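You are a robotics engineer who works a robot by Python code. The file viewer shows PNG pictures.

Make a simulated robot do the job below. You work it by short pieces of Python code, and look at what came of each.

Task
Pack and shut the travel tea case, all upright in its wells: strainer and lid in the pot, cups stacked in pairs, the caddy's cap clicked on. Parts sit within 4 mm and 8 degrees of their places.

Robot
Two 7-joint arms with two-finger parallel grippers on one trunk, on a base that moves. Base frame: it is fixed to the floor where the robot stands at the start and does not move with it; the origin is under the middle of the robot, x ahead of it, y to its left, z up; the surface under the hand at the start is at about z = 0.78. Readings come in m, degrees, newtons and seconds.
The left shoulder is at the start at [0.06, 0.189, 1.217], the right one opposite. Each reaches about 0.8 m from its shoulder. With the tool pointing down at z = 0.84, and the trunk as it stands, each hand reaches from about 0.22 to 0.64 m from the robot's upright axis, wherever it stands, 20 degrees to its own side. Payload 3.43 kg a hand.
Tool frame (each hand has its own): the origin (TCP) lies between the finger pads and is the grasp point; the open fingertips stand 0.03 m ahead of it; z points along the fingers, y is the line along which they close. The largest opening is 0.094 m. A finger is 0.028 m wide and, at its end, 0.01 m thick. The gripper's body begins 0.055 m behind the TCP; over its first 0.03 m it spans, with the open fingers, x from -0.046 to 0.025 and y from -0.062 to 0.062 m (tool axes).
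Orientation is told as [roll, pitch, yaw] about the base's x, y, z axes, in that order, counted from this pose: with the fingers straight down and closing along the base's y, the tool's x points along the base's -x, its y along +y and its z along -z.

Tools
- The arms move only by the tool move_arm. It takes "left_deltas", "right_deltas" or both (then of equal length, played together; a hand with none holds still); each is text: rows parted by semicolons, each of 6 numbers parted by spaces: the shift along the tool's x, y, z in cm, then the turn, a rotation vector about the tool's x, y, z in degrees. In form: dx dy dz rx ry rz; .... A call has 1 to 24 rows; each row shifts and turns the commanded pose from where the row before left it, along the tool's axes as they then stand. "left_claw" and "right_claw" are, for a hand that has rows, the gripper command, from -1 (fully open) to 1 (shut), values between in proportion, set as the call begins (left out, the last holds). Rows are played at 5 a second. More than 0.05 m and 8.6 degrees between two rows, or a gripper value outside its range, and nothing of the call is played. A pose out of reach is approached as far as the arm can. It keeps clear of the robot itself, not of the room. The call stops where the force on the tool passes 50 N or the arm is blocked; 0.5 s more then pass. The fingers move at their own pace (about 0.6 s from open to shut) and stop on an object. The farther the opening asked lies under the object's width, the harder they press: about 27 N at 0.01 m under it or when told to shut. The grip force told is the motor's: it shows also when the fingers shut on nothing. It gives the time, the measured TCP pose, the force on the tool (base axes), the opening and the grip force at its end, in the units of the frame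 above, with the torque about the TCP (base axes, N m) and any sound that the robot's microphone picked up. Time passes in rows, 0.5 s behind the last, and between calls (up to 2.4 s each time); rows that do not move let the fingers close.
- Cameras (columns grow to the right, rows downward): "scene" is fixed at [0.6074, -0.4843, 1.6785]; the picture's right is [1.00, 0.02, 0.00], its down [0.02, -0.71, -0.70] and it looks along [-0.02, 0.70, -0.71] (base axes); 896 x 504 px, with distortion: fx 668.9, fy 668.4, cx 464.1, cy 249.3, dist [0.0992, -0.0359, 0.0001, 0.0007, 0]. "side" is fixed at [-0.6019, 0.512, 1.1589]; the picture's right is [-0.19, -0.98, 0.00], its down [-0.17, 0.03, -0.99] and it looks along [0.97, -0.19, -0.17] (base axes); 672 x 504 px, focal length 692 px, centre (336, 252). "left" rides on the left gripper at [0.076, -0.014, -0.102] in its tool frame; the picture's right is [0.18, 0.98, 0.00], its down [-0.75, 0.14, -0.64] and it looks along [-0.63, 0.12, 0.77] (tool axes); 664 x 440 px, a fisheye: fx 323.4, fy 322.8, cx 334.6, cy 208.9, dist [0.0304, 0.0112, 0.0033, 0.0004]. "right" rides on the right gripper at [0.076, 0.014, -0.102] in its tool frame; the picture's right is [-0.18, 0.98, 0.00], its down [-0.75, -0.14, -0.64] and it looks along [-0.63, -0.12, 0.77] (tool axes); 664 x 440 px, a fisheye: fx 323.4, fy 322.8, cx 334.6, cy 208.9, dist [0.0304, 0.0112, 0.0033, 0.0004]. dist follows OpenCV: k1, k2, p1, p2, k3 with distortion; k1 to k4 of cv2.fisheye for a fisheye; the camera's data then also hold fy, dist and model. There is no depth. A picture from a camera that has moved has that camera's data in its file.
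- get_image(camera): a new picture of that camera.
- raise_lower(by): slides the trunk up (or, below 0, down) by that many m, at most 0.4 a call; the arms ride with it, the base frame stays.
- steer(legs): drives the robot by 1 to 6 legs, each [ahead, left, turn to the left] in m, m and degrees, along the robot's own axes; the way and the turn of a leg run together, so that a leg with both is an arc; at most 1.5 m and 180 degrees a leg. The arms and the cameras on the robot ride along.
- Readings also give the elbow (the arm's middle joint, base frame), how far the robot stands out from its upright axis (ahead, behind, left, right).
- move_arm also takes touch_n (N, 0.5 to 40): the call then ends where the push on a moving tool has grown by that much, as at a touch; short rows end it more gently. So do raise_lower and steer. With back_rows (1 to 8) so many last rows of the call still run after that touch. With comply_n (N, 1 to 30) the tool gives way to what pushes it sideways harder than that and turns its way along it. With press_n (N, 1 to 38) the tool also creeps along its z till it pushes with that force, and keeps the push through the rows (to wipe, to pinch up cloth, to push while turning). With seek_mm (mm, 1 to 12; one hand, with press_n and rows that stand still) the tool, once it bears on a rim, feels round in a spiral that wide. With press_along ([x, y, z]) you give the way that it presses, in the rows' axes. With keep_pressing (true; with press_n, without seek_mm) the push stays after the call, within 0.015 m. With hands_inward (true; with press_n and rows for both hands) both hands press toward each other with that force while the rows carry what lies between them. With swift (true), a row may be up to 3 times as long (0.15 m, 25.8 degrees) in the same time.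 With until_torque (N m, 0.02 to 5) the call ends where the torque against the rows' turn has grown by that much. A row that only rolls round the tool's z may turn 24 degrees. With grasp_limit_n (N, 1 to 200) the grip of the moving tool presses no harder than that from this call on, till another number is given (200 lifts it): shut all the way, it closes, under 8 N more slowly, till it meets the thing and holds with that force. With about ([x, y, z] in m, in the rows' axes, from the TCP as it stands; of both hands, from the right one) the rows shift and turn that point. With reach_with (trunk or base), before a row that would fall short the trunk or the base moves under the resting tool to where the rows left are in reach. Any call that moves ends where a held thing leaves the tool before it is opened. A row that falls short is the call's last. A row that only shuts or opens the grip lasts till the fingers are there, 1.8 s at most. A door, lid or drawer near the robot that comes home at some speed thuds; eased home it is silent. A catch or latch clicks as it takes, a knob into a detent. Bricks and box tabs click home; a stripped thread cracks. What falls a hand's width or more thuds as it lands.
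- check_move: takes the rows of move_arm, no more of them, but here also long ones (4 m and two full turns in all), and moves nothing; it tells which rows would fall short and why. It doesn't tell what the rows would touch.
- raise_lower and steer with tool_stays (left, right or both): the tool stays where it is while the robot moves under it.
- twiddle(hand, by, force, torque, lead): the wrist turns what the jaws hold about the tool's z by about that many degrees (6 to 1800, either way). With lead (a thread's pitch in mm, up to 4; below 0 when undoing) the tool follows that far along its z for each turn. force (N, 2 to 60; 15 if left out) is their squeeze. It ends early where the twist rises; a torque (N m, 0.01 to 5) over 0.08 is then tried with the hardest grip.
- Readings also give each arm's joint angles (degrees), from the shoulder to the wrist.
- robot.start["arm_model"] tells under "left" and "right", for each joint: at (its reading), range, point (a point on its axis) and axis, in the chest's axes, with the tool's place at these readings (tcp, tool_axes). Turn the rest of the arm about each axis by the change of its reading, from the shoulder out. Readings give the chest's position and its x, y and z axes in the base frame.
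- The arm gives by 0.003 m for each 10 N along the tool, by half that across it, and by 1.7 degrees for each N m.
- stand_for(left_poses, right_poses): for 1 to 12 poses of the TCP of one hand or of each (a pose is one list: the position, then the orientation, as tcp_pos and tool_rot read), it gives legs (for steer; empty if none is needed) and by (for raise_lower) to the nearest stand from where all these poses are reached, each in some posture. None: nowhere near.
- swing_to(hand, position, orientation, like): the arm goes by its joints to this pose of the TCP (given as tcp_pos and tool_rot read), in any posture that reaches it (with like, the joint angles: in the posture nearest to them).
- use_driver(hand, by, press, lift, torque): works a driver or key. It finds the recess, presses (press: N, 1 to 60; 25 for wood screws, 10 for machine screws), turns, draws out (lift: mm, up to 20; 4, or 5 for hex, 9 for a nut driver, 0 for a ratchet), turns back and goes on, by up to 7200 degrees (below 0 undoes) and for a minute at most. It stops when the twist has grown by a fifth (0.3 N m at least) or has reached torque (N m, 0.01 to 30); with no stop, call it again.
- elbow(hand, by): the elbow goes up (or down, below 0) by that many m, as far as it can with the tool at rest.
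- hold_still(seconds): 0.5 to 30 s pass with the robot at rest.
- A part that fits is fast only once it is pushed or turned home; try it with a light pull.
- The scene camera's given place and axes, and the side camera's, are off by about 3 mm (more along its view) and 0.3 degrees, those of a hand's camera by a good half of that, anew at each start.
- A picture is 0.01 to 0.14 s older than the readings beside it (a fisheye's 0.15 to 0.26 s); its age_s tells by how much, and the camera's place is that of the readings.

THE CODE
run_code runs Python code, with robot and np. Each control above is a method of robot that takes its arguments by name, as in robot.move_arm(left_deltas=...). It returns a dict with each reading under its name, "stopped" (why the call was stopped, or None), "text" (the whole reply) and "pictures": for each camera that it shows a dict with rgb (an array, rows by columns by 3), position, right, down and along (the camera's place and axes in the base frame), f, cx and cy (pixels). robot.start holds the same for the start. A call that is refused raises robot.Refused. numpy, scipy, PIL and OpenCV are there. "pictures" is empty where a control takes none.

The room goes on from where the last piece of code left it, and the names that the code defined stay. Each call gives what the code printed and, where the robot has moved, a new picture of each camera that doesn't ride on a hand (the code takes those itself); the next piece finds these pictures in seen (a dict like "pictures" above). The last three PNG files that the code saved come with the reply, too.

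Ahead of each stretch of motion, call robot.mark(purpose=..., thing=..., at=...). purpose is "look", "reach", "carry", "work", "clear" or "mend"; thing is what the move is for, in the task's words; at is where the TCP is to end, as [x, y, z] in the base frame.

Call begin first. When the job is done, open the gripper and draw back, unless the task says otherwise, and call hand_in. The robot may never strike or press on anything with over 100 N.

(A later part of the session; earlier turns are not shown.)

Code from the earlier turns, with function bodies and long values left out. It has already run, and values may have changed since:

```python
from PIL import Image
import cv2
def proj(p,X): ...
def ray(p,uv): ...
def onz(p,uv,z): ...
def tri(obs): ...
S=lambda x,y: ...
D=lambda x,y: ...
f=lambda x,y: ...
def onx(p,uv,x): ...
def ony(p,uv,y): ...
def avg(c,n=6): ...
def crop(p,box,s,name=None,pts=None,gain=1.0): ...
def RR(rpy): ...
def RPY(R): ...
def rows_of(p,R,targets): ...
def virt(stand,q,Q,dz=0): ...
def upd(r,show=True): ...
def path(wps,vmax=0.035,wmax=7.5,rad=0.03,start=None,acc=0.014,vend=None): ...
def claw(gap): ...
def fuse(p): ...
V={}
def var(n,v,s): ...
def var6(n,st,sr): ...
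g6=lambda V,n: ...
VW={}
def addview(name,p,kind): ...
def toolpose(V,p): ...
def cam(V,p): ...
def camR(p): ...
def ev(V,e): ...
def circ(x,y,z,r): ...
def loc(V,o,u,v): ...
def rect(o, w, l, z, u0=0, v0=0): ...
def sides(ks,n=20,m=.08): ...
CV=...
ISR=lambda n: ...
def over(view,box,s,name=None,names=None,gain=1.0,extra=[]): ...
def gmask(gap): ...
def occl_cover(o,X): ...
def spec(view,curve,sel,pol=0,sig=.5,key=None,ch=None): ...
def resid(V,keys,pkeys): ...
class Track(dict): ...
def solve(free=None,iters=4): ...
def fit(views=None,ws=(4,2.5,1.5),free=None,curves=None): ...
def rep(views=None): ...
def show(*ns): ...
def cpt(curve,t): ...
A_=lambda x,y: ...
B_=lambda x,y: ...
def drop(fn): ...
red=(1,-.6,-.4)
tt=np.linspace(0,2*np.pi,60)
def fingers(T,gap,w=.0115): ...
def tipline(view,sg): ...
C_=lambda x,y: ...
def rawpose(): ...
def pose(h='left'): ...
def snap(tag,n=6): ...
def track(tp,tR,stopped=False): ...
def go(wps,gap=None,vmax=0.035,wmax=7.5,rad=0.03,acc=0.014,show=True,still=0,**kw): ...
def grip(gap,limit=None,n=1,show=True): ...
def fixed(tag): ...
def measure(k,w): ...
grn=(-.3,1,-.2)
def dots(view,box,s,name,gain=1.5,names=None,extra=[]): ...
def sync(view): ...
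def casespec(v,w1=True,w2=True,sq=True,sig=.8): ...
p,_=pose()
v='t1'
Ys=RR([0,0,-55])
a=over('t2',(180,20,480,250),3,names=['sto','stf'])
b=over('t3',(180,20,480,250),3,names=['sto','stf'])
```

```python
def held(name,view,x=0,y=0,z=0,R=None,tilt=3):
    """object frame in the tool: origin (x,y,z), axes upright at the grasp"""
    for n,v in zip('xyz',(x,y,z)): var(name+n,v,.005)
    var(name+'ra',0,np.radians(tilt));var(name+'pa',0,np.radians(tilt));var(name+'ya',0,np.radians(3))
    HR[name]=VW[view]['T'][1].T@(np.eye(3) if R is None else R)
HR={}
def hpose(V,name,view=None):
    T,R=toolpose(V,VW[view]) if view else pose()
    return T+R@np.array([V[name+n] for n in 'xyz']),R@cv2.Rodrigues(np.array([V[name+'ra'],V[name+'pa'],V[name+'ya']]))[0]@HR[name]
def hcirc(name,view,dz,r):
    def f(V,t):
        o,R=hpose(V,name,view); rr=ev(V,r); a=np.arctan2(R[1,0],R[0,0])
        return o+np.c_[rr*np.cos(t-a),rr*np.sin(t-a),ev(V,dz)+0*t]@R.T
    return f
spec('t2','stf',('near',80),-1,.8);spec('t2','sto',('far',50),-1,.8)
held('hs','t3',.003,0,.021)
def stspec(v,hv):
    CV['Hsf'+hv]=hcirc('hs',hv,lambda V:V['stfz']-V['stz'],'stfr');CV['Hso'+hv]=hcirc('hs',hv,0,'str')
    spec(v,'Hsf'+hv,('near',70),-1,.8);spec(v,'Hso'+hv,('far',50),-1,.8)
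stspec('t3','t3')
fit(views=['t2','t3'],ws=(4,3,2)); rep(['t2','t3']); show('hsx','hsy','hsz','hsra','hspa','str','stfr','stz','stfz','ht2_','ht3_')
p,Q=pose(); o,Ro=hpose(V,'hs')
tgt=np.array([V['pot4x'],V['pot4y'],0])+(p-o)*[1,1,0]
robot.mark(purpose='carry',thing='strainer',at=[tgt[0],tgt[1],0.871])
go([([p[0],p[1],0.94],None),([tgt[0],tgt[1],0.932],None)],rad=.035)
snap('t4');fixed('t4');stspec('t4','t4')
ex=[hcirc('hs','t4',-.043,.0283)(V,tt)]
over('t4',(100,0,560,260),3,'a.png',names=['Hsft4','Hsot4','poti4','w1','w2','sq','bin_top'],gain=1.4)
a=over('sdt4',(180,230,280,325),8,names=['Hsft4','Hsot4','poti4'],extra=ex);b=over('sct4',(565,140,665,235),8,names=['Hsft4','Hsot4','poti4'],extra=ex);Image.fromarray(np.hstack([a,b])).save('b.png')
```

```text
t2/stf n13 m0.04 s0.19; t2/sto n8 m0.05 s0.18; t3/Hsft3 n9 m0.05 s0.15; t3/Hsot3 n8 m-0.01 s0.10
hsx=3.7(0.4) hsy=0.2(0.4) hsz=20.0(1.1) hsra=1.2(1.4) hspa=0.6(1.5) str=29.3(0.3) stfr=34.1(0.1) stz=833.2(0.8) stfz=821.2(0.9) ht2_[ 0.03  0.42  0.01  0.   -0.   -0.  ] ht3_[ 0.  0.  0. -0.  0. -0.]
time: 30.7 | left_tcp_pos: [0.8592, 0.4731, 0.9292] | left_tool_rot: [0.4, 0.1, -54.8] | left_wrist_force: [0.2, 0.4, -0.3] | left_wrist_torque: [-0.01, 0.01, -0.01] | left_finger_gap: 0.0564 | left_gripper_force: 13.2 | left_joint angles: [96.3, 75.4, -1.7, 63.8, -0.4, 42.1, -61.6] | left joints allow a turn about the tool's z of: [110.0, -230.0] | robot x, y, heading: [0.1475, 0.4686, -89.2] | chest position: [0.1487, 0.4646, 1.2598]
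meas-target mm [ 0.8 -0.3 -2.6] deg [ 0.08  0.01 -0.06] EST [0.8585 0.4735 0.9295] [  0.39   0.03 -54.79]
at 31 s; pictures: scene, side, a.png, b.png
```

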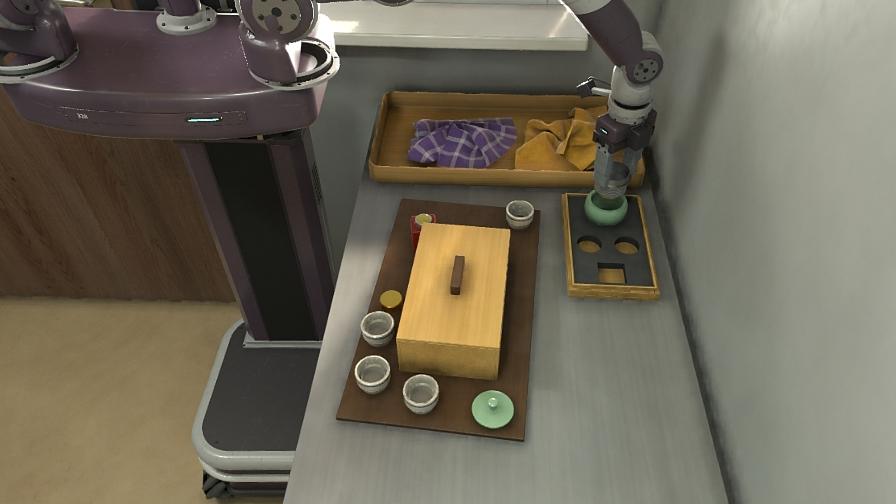

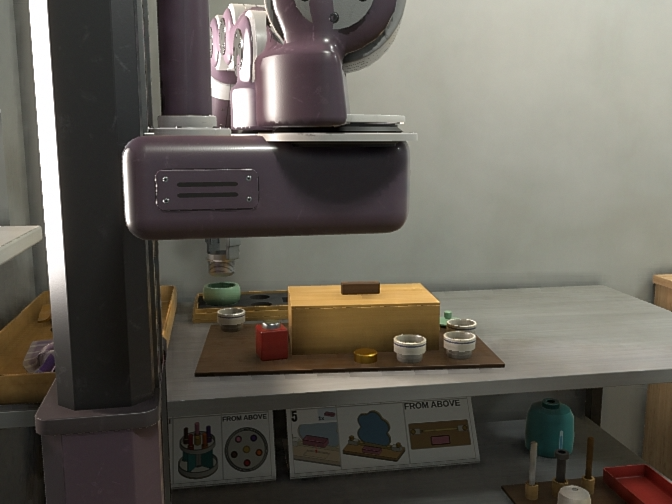

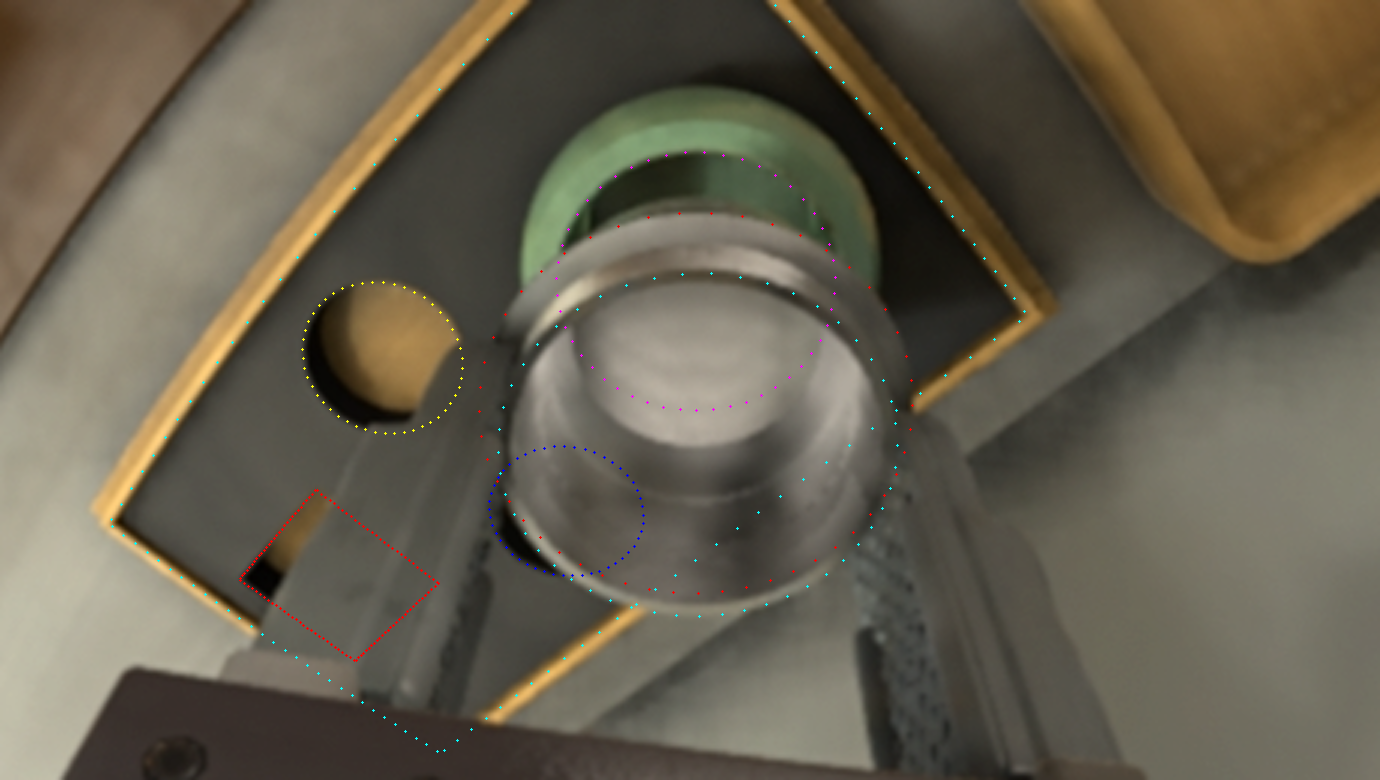

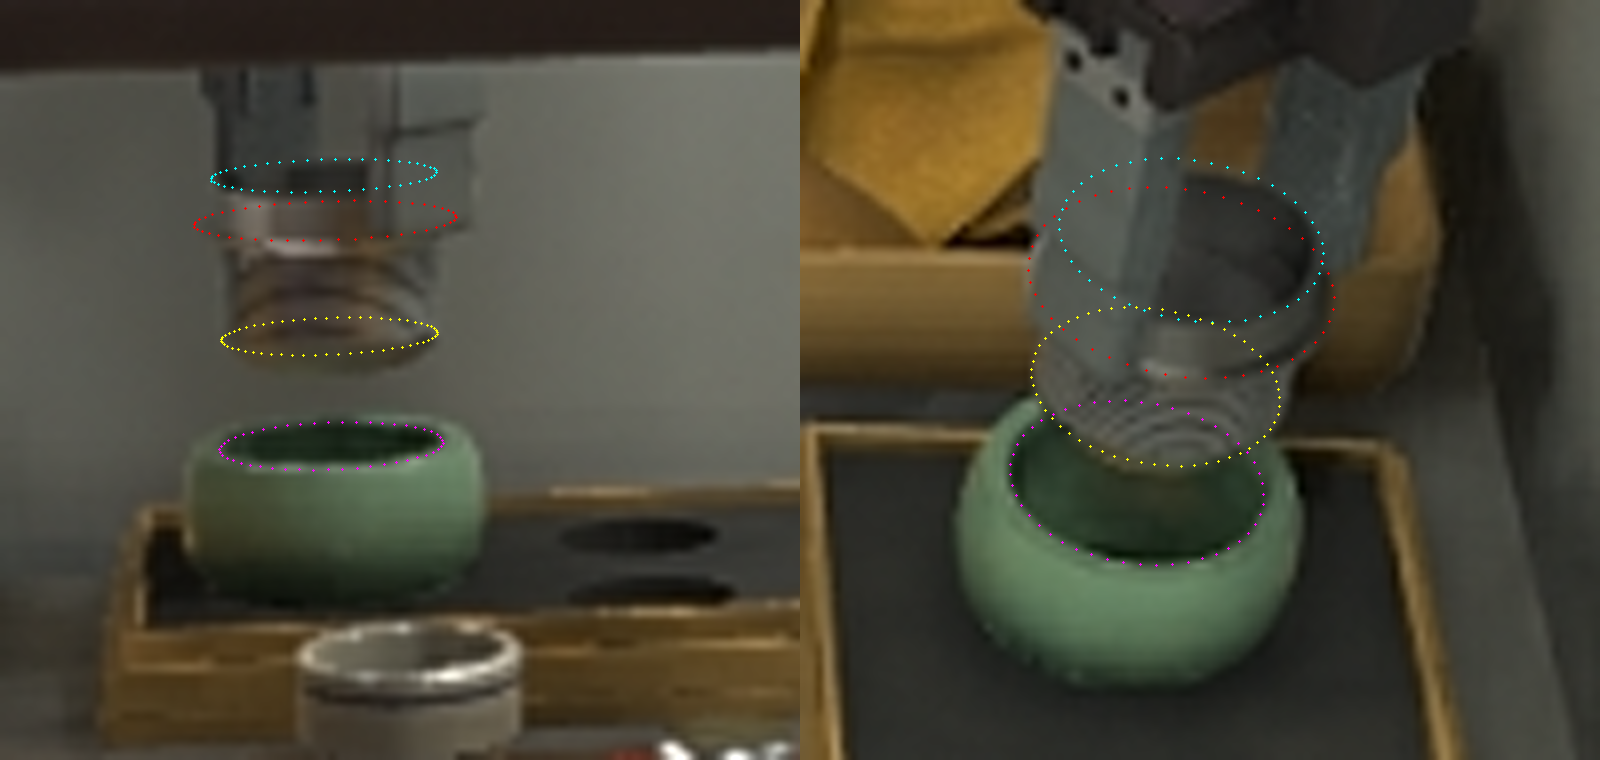

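```python
v='t4'
spec(v,'poti4',('near',62),1,.6,ch=grn);spec(v,'w1',('t',3.3,5.3,10),1,.8);spec(v,'w1',('t',1.1,2.3,8),-1,.8)
spec('sct4','Hsft4',('arc',170,230),-1,.7);spec('sdt4','Hsft4',('arc',140,185),-1,.7)
fit(views=[v,'sct4','sdt4'],ws=(3,2,1.5)); rep([v,'sct4','sdt4']); show('m_','hsx','hsy','hsz','hsra','hspa','ht4_','pot4x','pot4y','pot4z')
sync(v); o,Ro=hpose(V,'hs'); print(o,Ro[:,2], o-Ro[:,2]*.045)
```

```text
t4/Hsft4 n10 m0.09 s0.45; t4/Hsot4 n7 m0.18 s0.34; t4/poti4 n8 m-0.05 s0.24; t4/w1 n7 m0.13 s0.14; t4/w1 n8 m0.07 s0.14; sct4/Hsft4 n3 m0.01 s0.72; sdt4/Hsft4 n2 m-0.16 s1.06
m_[-1.17  1.9  -0.85 -0.14 -0.07  0.  ] hsx=3.4(0.4) hsy=0.4(0.3) hsz=20.6(0.9) hsra=1.3(1.1) hspa=0.4(1.0) ht4_[-0.02 -0.39 -0.   -0.01  0.01 -0.02] pot4x=856.0(0.5) pot4y=477.1(0.3) pot4z=836.8(0.8)
[0.8569 0.4762 0.909 ] [0.0234 0.007  0.9997] [0.8559 0.4759 0.864 ]
at 31 s; pictures: none, as the robot has not moved
```

```python
p,Q=pose(); d=np.array([-.0005,.001,0]); zf=p[2]-.0602; print('expected',zf)
r=go([(p+d+[0,0,-.015],None),([*(p+d)[:2],zf-.003],None)],vmax=.005,acc=.002,touch_n=3)
snap('t5');fixed('t5')
a=crop(VW['sdt5'],(180,230,280,325),8);b=crop(VW['sct5'],(565,140,665,235),8);Image.fromarray(np.hstack([a,b])).save('b.png')
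crop(VW['t5'],(100,0,560,260),3,'a.png',gain=1.4);
```

```text
expected 0.8693461995118799
time: 34.1 | left_tcp_pos: [0.8575, 0.4727, 0.8723] | left_tool_rot: [0.4, 0.1, -54.8] | left_wrist_force: [-0.2, 0.5, -0.1] | left_wrist_torque: [-0.05, 0.02, -0.01] | left_finger_gap: 0.0564 | left_gripper_force: 13.4 | left_joint angles: [96.3, 84.6, -1.4, 55.9, -0.4, 40.6, -61.6] | left joints allow a turn about the tool's z of: [110.0, -230.0] | robot x, y, heading: [0.1475, 0.4686, -89.2] | chest position: [0.1487, 0.4647, 1.2598] | stopped in row 15 (left hand): the force on the tool changed by as much as was asked; the commanded pose now lies on the row's line, as far along as the tool got
STOPPED stopped in row 15 (left hand): the force on the tool changed by as much as was asked; the commanded pose now lies on the row's line, as far along as the tool got
meas-target mm [-0.9 -1.7  5.4] deg [ 0.1   0.06 -0.01] EST [0.8574 0.4727 0.8718] [  0.38   0.12 -54.82]
at 34 s; pictures: scene, side, b.png, a.png
```

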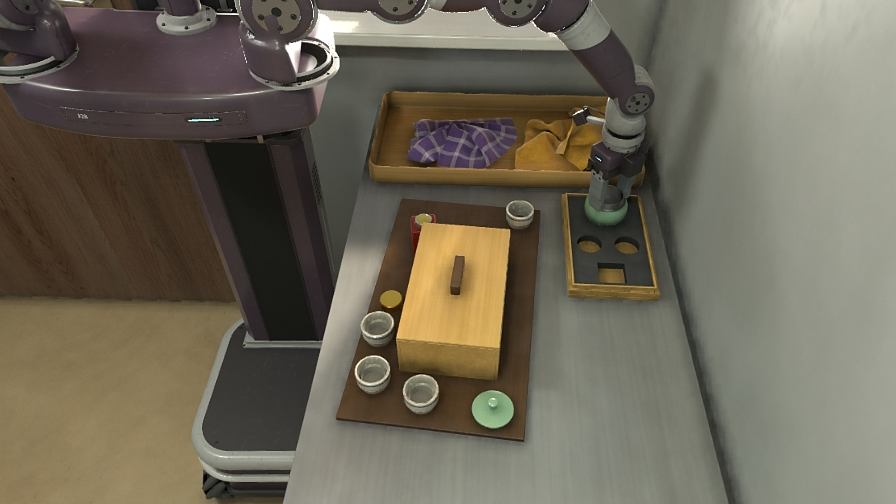

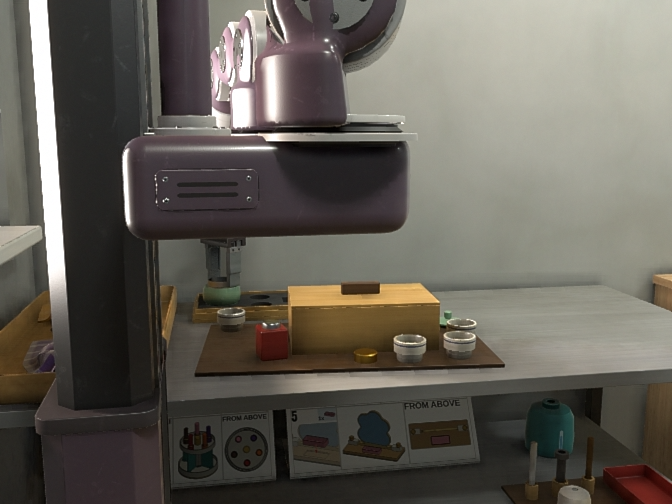

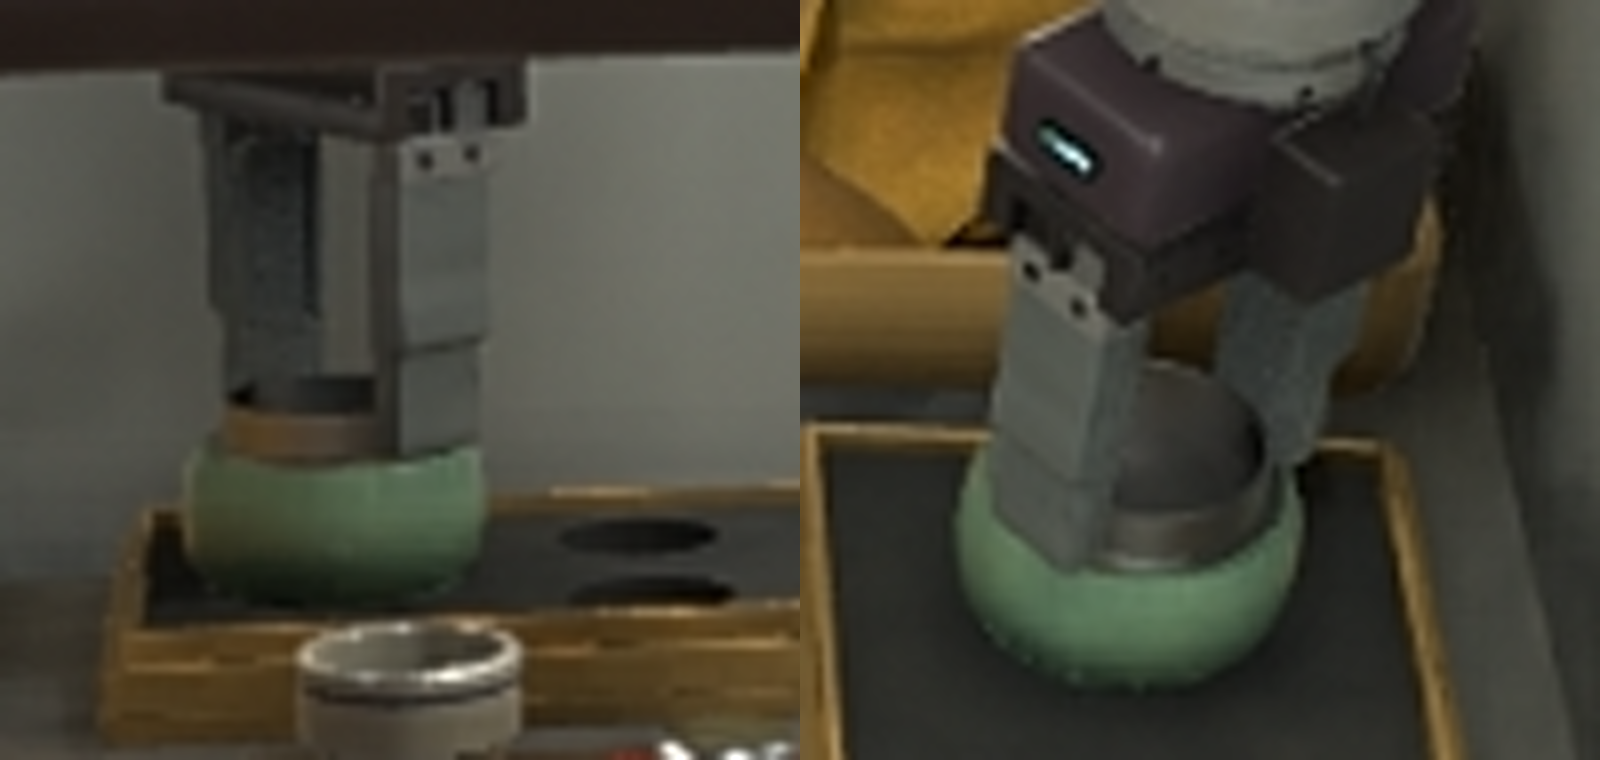

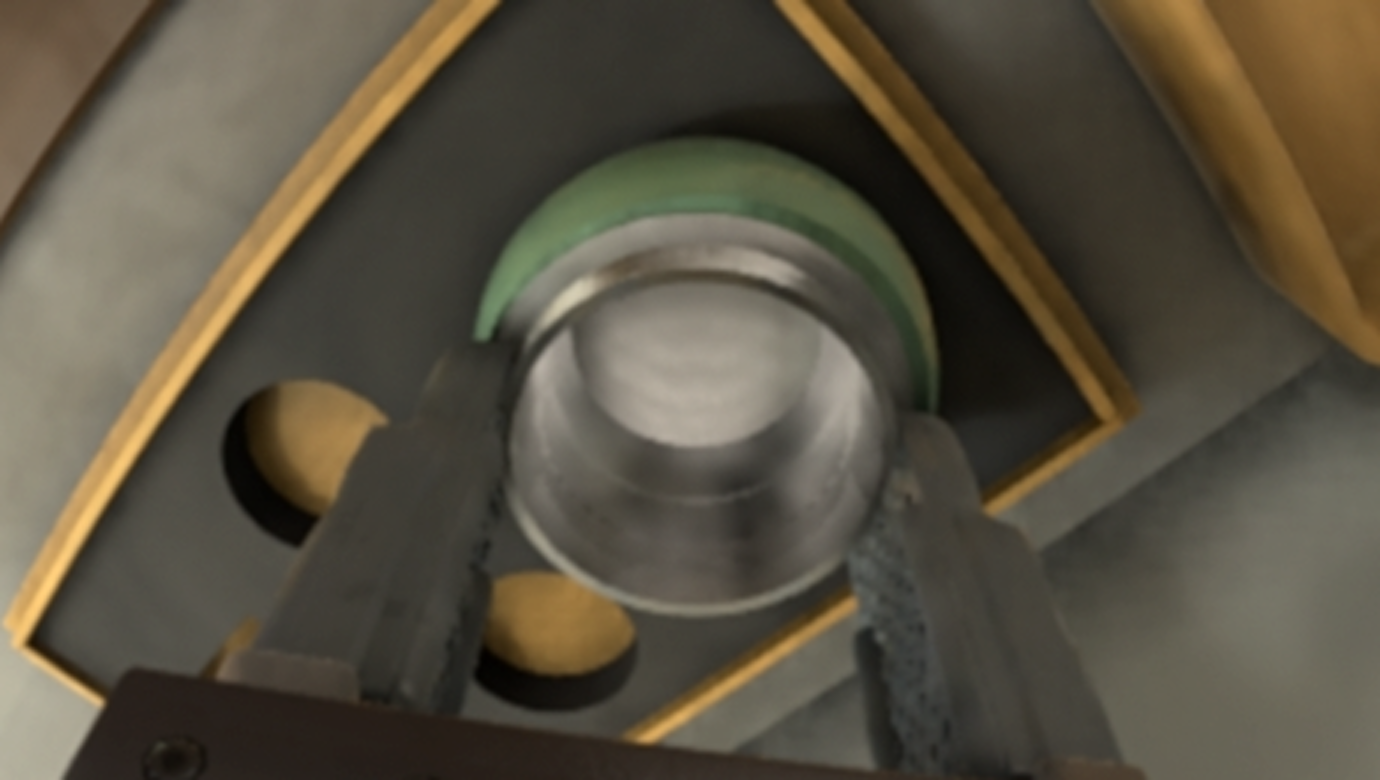

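```python
p,Q=pose()
robot.mark(purpose='clear',thing='strainer',at=[p[0],p[1],0.93])
grip(0.072)
snap('t6')
robot.mark(purpose='reach',thing='lid',at=[V['lidx'],V['lidy'],0.832])
go([([p[0],p[1],0.935],None),([V['lidx'],V['lidy'],0.935],Ys),([V['lidx'],V['lidy'],0.862],None)],rad=.035,vmax=.04)
snap('l1');fixed('l1')
for n,x in dict(knz=.8135,knr=.0072,knb=.799).items(): var(n,x,.005)
CV['knob']=circ('lidx','lidy','knz','knr');CV['knobb']=circ('lidx','lidy','knb','knr')
over('l1',(100,0,560,260),3,'a.png',gain=1.2)
a=over('sd0',(425,300,485,345),14,names=['lid','knob','knobb'],extra=[circ('lidx','lidy','mtz',.025)(V,tt)]);b=crop(VW['sdl1'],(195,268,255,313),14);Image.fromarray(np.hstack([a,b])).save('b.png')
```

```text
time: 35.5 | left_tcp_pos: [0.8572, 0.4719, 0.8737] | left_tool_rot: [0.4, 0.2, -54.8] | left_wrist_force: [0.1, 0.4, -0.3] | left_mean force: [-0.14, -0.07, -0.02] | left_wrist_torque: [-0.02, -0.03, 0.03] | left_finger_gap: 0.0715 | left_gripper_force: 0.1 | left_joint angles: [96.3, 84.3, -1.4, 56.1, -0.4, 40.6, -61.5] | left joints allow a turn about the tool's z of: [110.0, -230.0] | robot x, y, heading: [0.1475, 0.4686, -89.2] | chest position: [0.1487, 0.4647, 1.2598]
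meas-target mm [-0.5 -0.2  1.9] deg [0.06 0.04 0.02] EST [0.8571 0.4727 0.8728] [  0.38   0.15 -54.81]
time: 39.5 | left_tcp_pos: [0.6387, 0.0504, 0.8605] | left_tool_rot: [0.1, -0.2, -55.0] | left_wrist_force: [0.0, 0.8, 0.4] | left_wrist_torque: [-0.02, 0.0, 0.03] | left_finger_gap: 0.0715 | left_gripper_force: 0.0 | left_joint angles: [39.7, 72.7, 9.6, 71.2, -0.1, 26.3, -5.4] | left joints allow a turn about the tool's z of: [160.0, -180.0] | robot x, y, heading: [0.1475, 0.4686, -89.2] | chest position: [0.147, 0.4626, 1.2593]
meas-target mm [-0.7  1.5 -1.3] deg [-0.09 -0.16  0.02] EST [0.6389 0.0507 0.861 ] [  0.06  -0.13 -54.99]
at 40 s; pictures: scene, side, a.png, b.png
```

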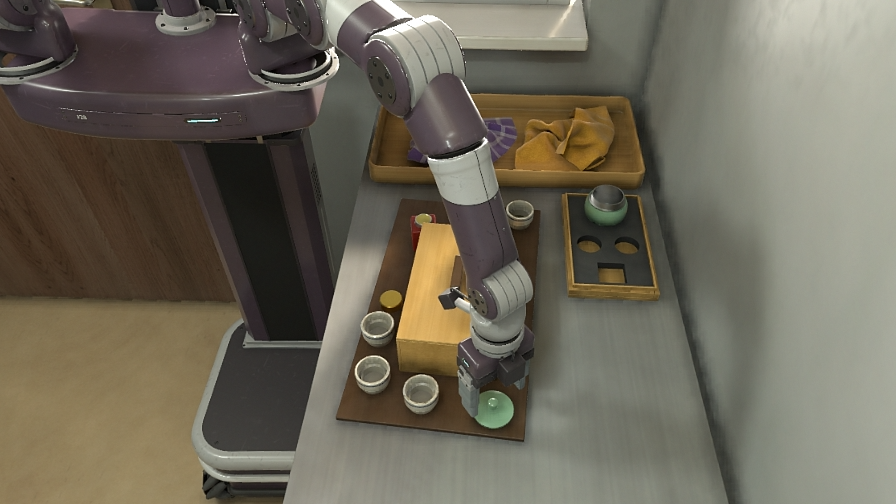

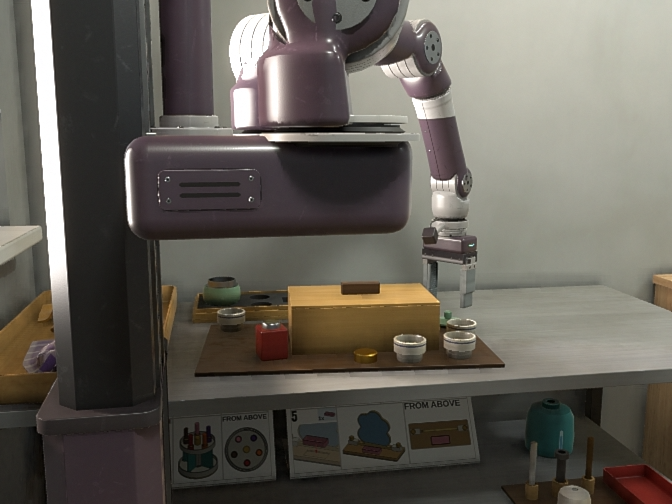

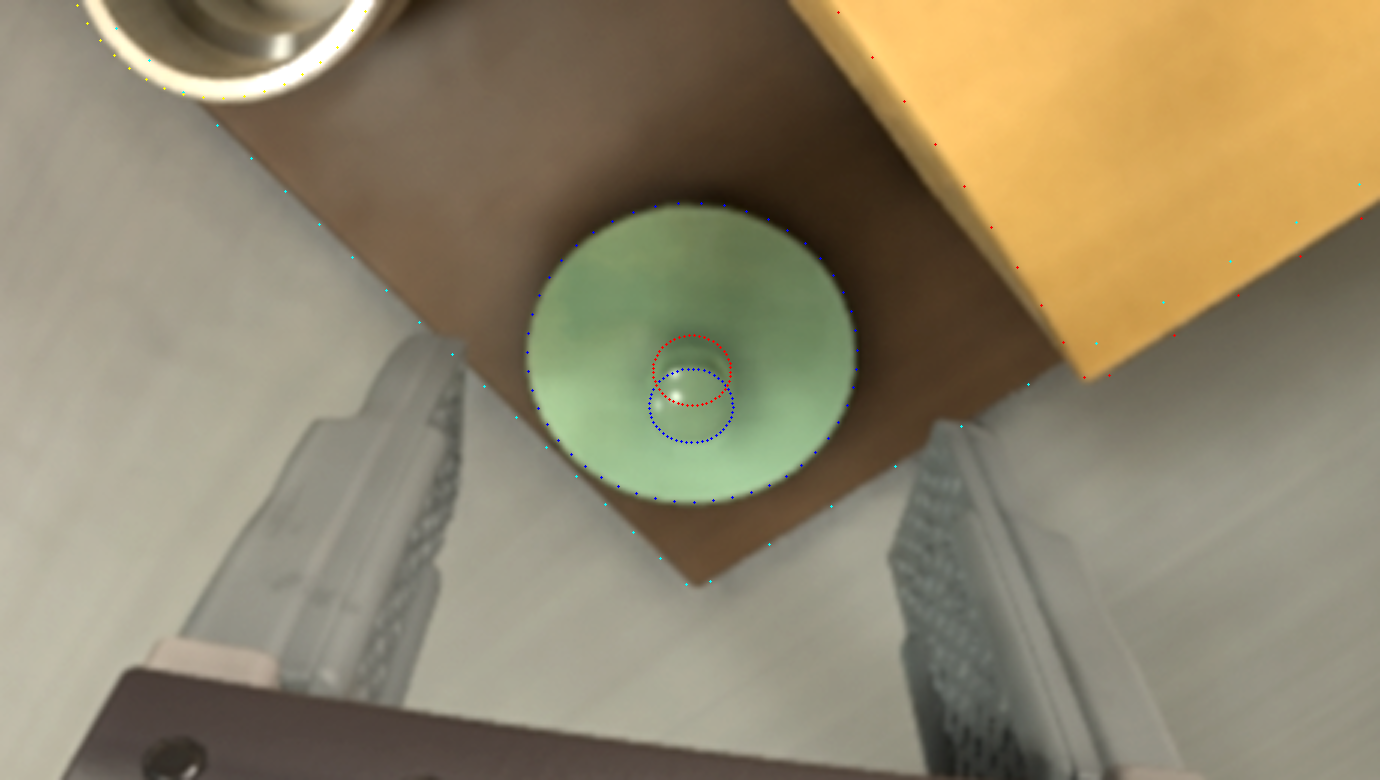

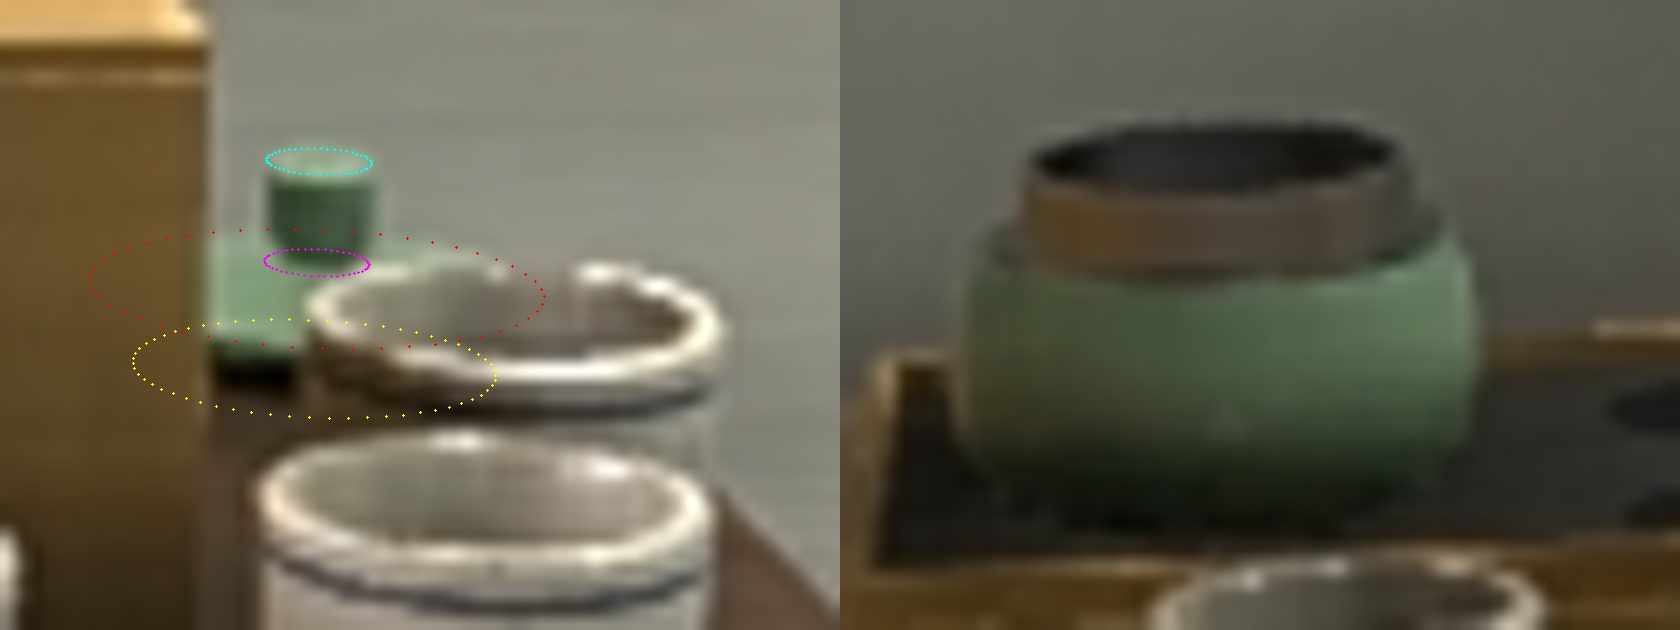

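```python
v='l1'
spec(v,'lid',('far',100),-1,.7,ch=grn);spec(v,'mat',('t',3.7,3.98,10),1,1);spec(v,'mat',('t',.01,.08,6),1,1);spec(v,'cupC',('far',60),-1,1.5);spec(v,'cover',('t',.02,.2,8),-1,1.5)
for n,x in zip('xyz',(V['pot4x'],V['pot4y'],V['pot4z']+.0125)): var('st2'+n,x,.003)
var('sti',.027,.002)
CV['Hst2o']=circ('st2x','st2y','st2z','str');CV['st2i']=circ('st2x','st2y','st2z','sti');CV['Hst2f']=circ('st2x','st2y',lambda V:V['st2z']+V['stfz']-V['stz'],'stfr')
spec('t6','Hst2o',('far',50),-1,.8);spec('t6','Hst2f',('near',70),1,.8,ch=(-1,2,-1));spec('sdl1','st2i',('far',174),1,.7);spec('scl1','Hst2f',('near',70),1,.7,ch=(-1,2,-1));spec('scl1','Hst2o',('far',60),0,.7)
spec('t6','w1',('t',3.3,5.3,10),1,.8);spec('t6','w2',('far',60),1,.8)
fit(views=[v,'t6','scl1','sdl1'],ws=(4,2.5,1.5)); rep([v,'t6','scl1','sdl1']); show('m_','hl1_','ht6_','lidx','lidy','lidz','lidr','st2x','st2y','st2z','sti','mtz')
sync(v)
go([([V['lidx'],V['lidy'],V['mtz']+.049],Ys)],gap=0.032,vmax=.015,acc=.006)
snap('l2')
grip(0,limit=15)
snap('l3')
def lidspec(v,hv):
    CV['Hl'+hv]=hcirc('hl',hv,0,'lidr'); spec(v,'Hl'+hv,('near',75),-1,.8,ch=(-1,2,-1))
p,Q=pose()
held('hl','l3',0,0,p[2]-V['lidz']); lidspec('l3','l3')
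a=over('l2',(180,20,480,250),3,names=['lid','knob']);b=over('l3',(180,20,480,250),3,names=['lid','Hll3']);Image.fromarray(np.hstack([a,b])).save('a.png')
```

```text
l1/lid n16 m-0.04 s0.20; l1/mat n8 m0.10 s0.15; l1/mat n6 m-0.10 s0.09; l1/cupC n3 m0.92 s0.50; l1/cover n8 m0.35 s0.07; t6/Hst2o n8 m-0.03 s0.09; t6/Hst2f n10 m0.08 s0.43; sdl1/st2i n29 m-0.01 s0.13; scl1/Hst2f n11 m0.08 s0.23; scl1/Hst2o n10 m-0.11 s0.43; t6/w1 n4 m-0.21 s0.05; t6/w2 n10 m0.12 s0.12
m_[-1.2   1.9  -0.84 -0.15 -0.06  0.01] hl1_[ 0.04  0.    0.57  0.03  0.04 -0.02] ht6_[ 0.51  0.25 -0.17 -0.   -0.03  0.02] lidx=639.5(0.4) lidy=49.3(0.4) lidz=795.9(0.9) lidr=31.1(0.2) st2x=856.0(0.4) st2y=476.1(0.4) st2z=850.9(0.7) sti=27.3(0.6) mtz=783.9(0.8)
time: 41.4 | left_tcp_pos: [0.6403, 0.0504, 0.8331] | left_tool_rot: [0.1, 0.0, -55.1] | left_wrist_force: [-0.6, 0.2, -0.1] | left_wrist_torque: [0.02, 0.02, 0.0] | left_finger_gap: 0.0316 | left_gripper_force: 0.0 | left_joint angles: [39.7, 78.1, 9.0, 66.3, 0.1, 26.4, -5.7] | left joints allow a turn about the tool's z of: [160.0, -180.0] | robot x, y, heading: [0.1475, 0.4686, -89.2] | chest position: [0.147, 0.4627, 1.2593]
meas-target mm [0.8 0.9 0.3] deg [ 0.04 -0.06 -0.09] EST [0.6399 0.0497 0.833 ] [  0.03  -0.   -55.04]
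time: 42.6 | left_tcp_pos: [0.641, 0.0479, 0.8345] | left_tool_rot: [0.0, 0.2, -55.1] | left_wrist_force: [-0.8, -0.9, 0.0] | left_mean force: [-0.1, -0.01, -0.01] | left_wrist_torque: [0.0, 0.01, 0.03] | left_finger_gap: 0.014 | left_gripper_force: 14.4 | left_joint angles: [39.7, 78.3, 8.8, 65.9, 0.1, 27.0, -5.6] | left joints allow a turn about the tool's z of: [160.0, -180.0] | robot x, y, heading: [0.1475, 0.4686, -89.2] | chest position: [0.147, 0.4627, 1.2593]
meas-target mm [ 1.1 -1.4  1. ] deg [ 0.09  0.12 -0.07] EST [0.6403 0.0492 0.8334] [  0.02   0.05 -55.07]
at 43 s; pictures: scene, side, a.png
```

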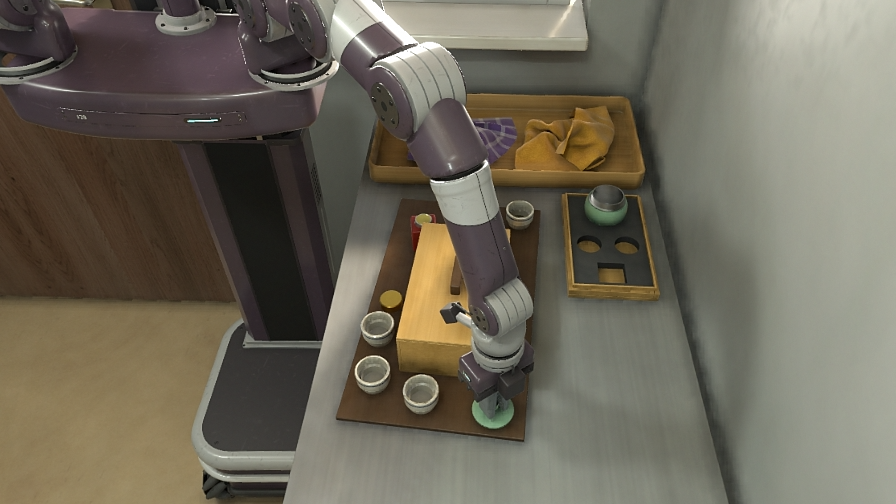

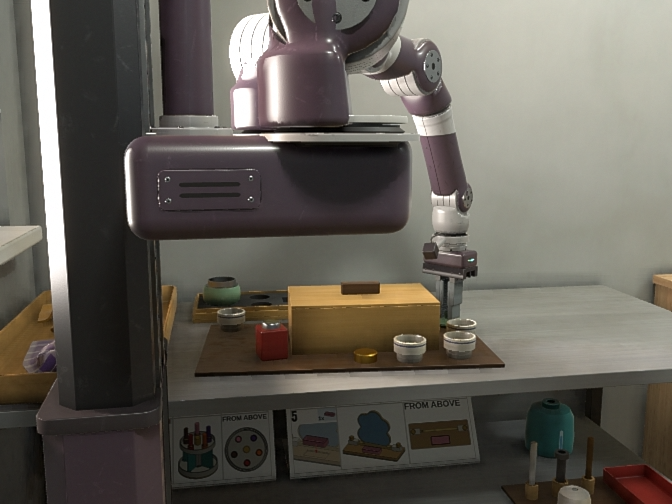

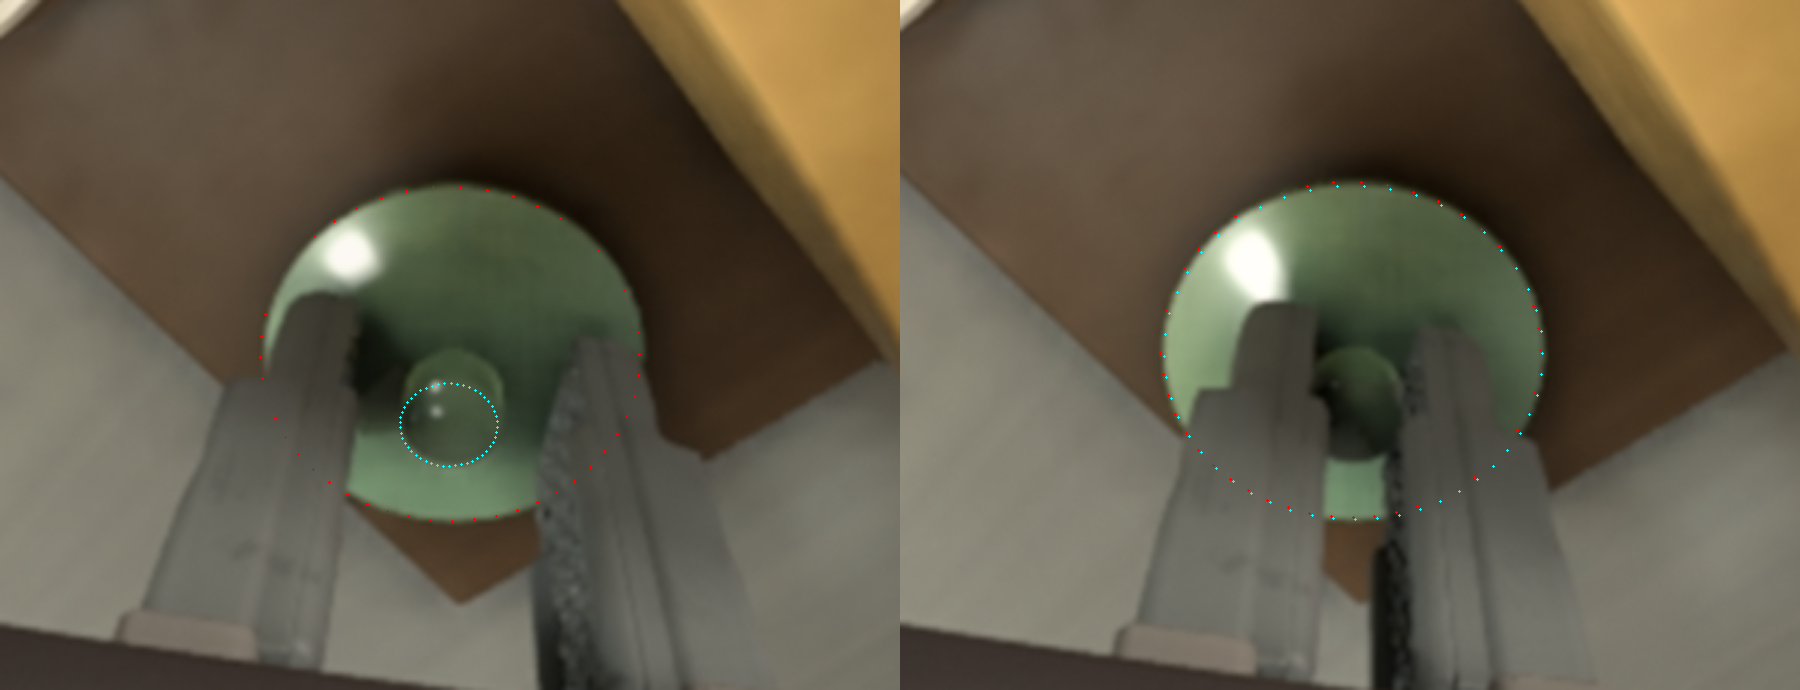

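```python
p,Q=pose()
drop(lambda s:s[1]=='Hll3')
robot.mark(purpose='carry',thing='lid',at=[V['st2x'],V['st2y'],0.892])
go([([p[0],p[1],0.942],None),([V['st2x']+.0003,V['st2y']-.0003,0.929],Ys)],rad=.04,vmax=.04)
snap('l4');fixed('l4')
v='l4';CV['Hl'+v]=hcirc('hl',v,0,'lidr');CV['Hln'+v]=hcirc('hl',v,-.002,'lidr');spec(v,'Hln'+v,('near',70),0,.8);spec(v,'Hl'+v,('arc',-8,8),0,.8)
over('l4',(100,0,560,260),3,'a.png',names=['Hll4','Hst2o','Hst2f','st2i','w1','w2','sq','bin_top'],gain=1.4)
ex=[hcirc('hl','l4',-.012,.025)(V,tt)]
a=over('sdl4',(180,230,280,325),8,names=['Hll4','st2i'],extra=ex);b=over('scl4',(565,140,665,235),8,names=['Hll4','st2i']);Image.fromarray(np.hstack([a,b])).save('b.png')
```

```text
time: 46.6 | left_tcp_pos: [0.8581, 0.4763, 0.9277] | left_tool_rot: [0.0, -0.1, -55.1] | left_wrist_force: [-0.1, 0.5, -0.7] | left_wrist_torque: [0.01, 0.01, 0.0] | left_finger_gap: 0.014 | left_gripper_force: 15.1 | left_joint angles: [96.8, 72.8, 4.6, 59.3, 0.1, 43.2, -62.7] | left joints allow a turn about the tool's z of: [110.0, -230.0] | robot x, y, heading: [0.1475, 0.4686, -89.2] | chest position: [0.148, 0.4639, 1.2607]
meas-target mm [ 1.8  0.7 -1.1] deg [-0.06  0.   -0.12] EST [0.8577 0.4764 0.9281] [ -0.03  -0.04 -55.1 ]
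at 47 s; pictures: scene, side, a.png, b.png
```

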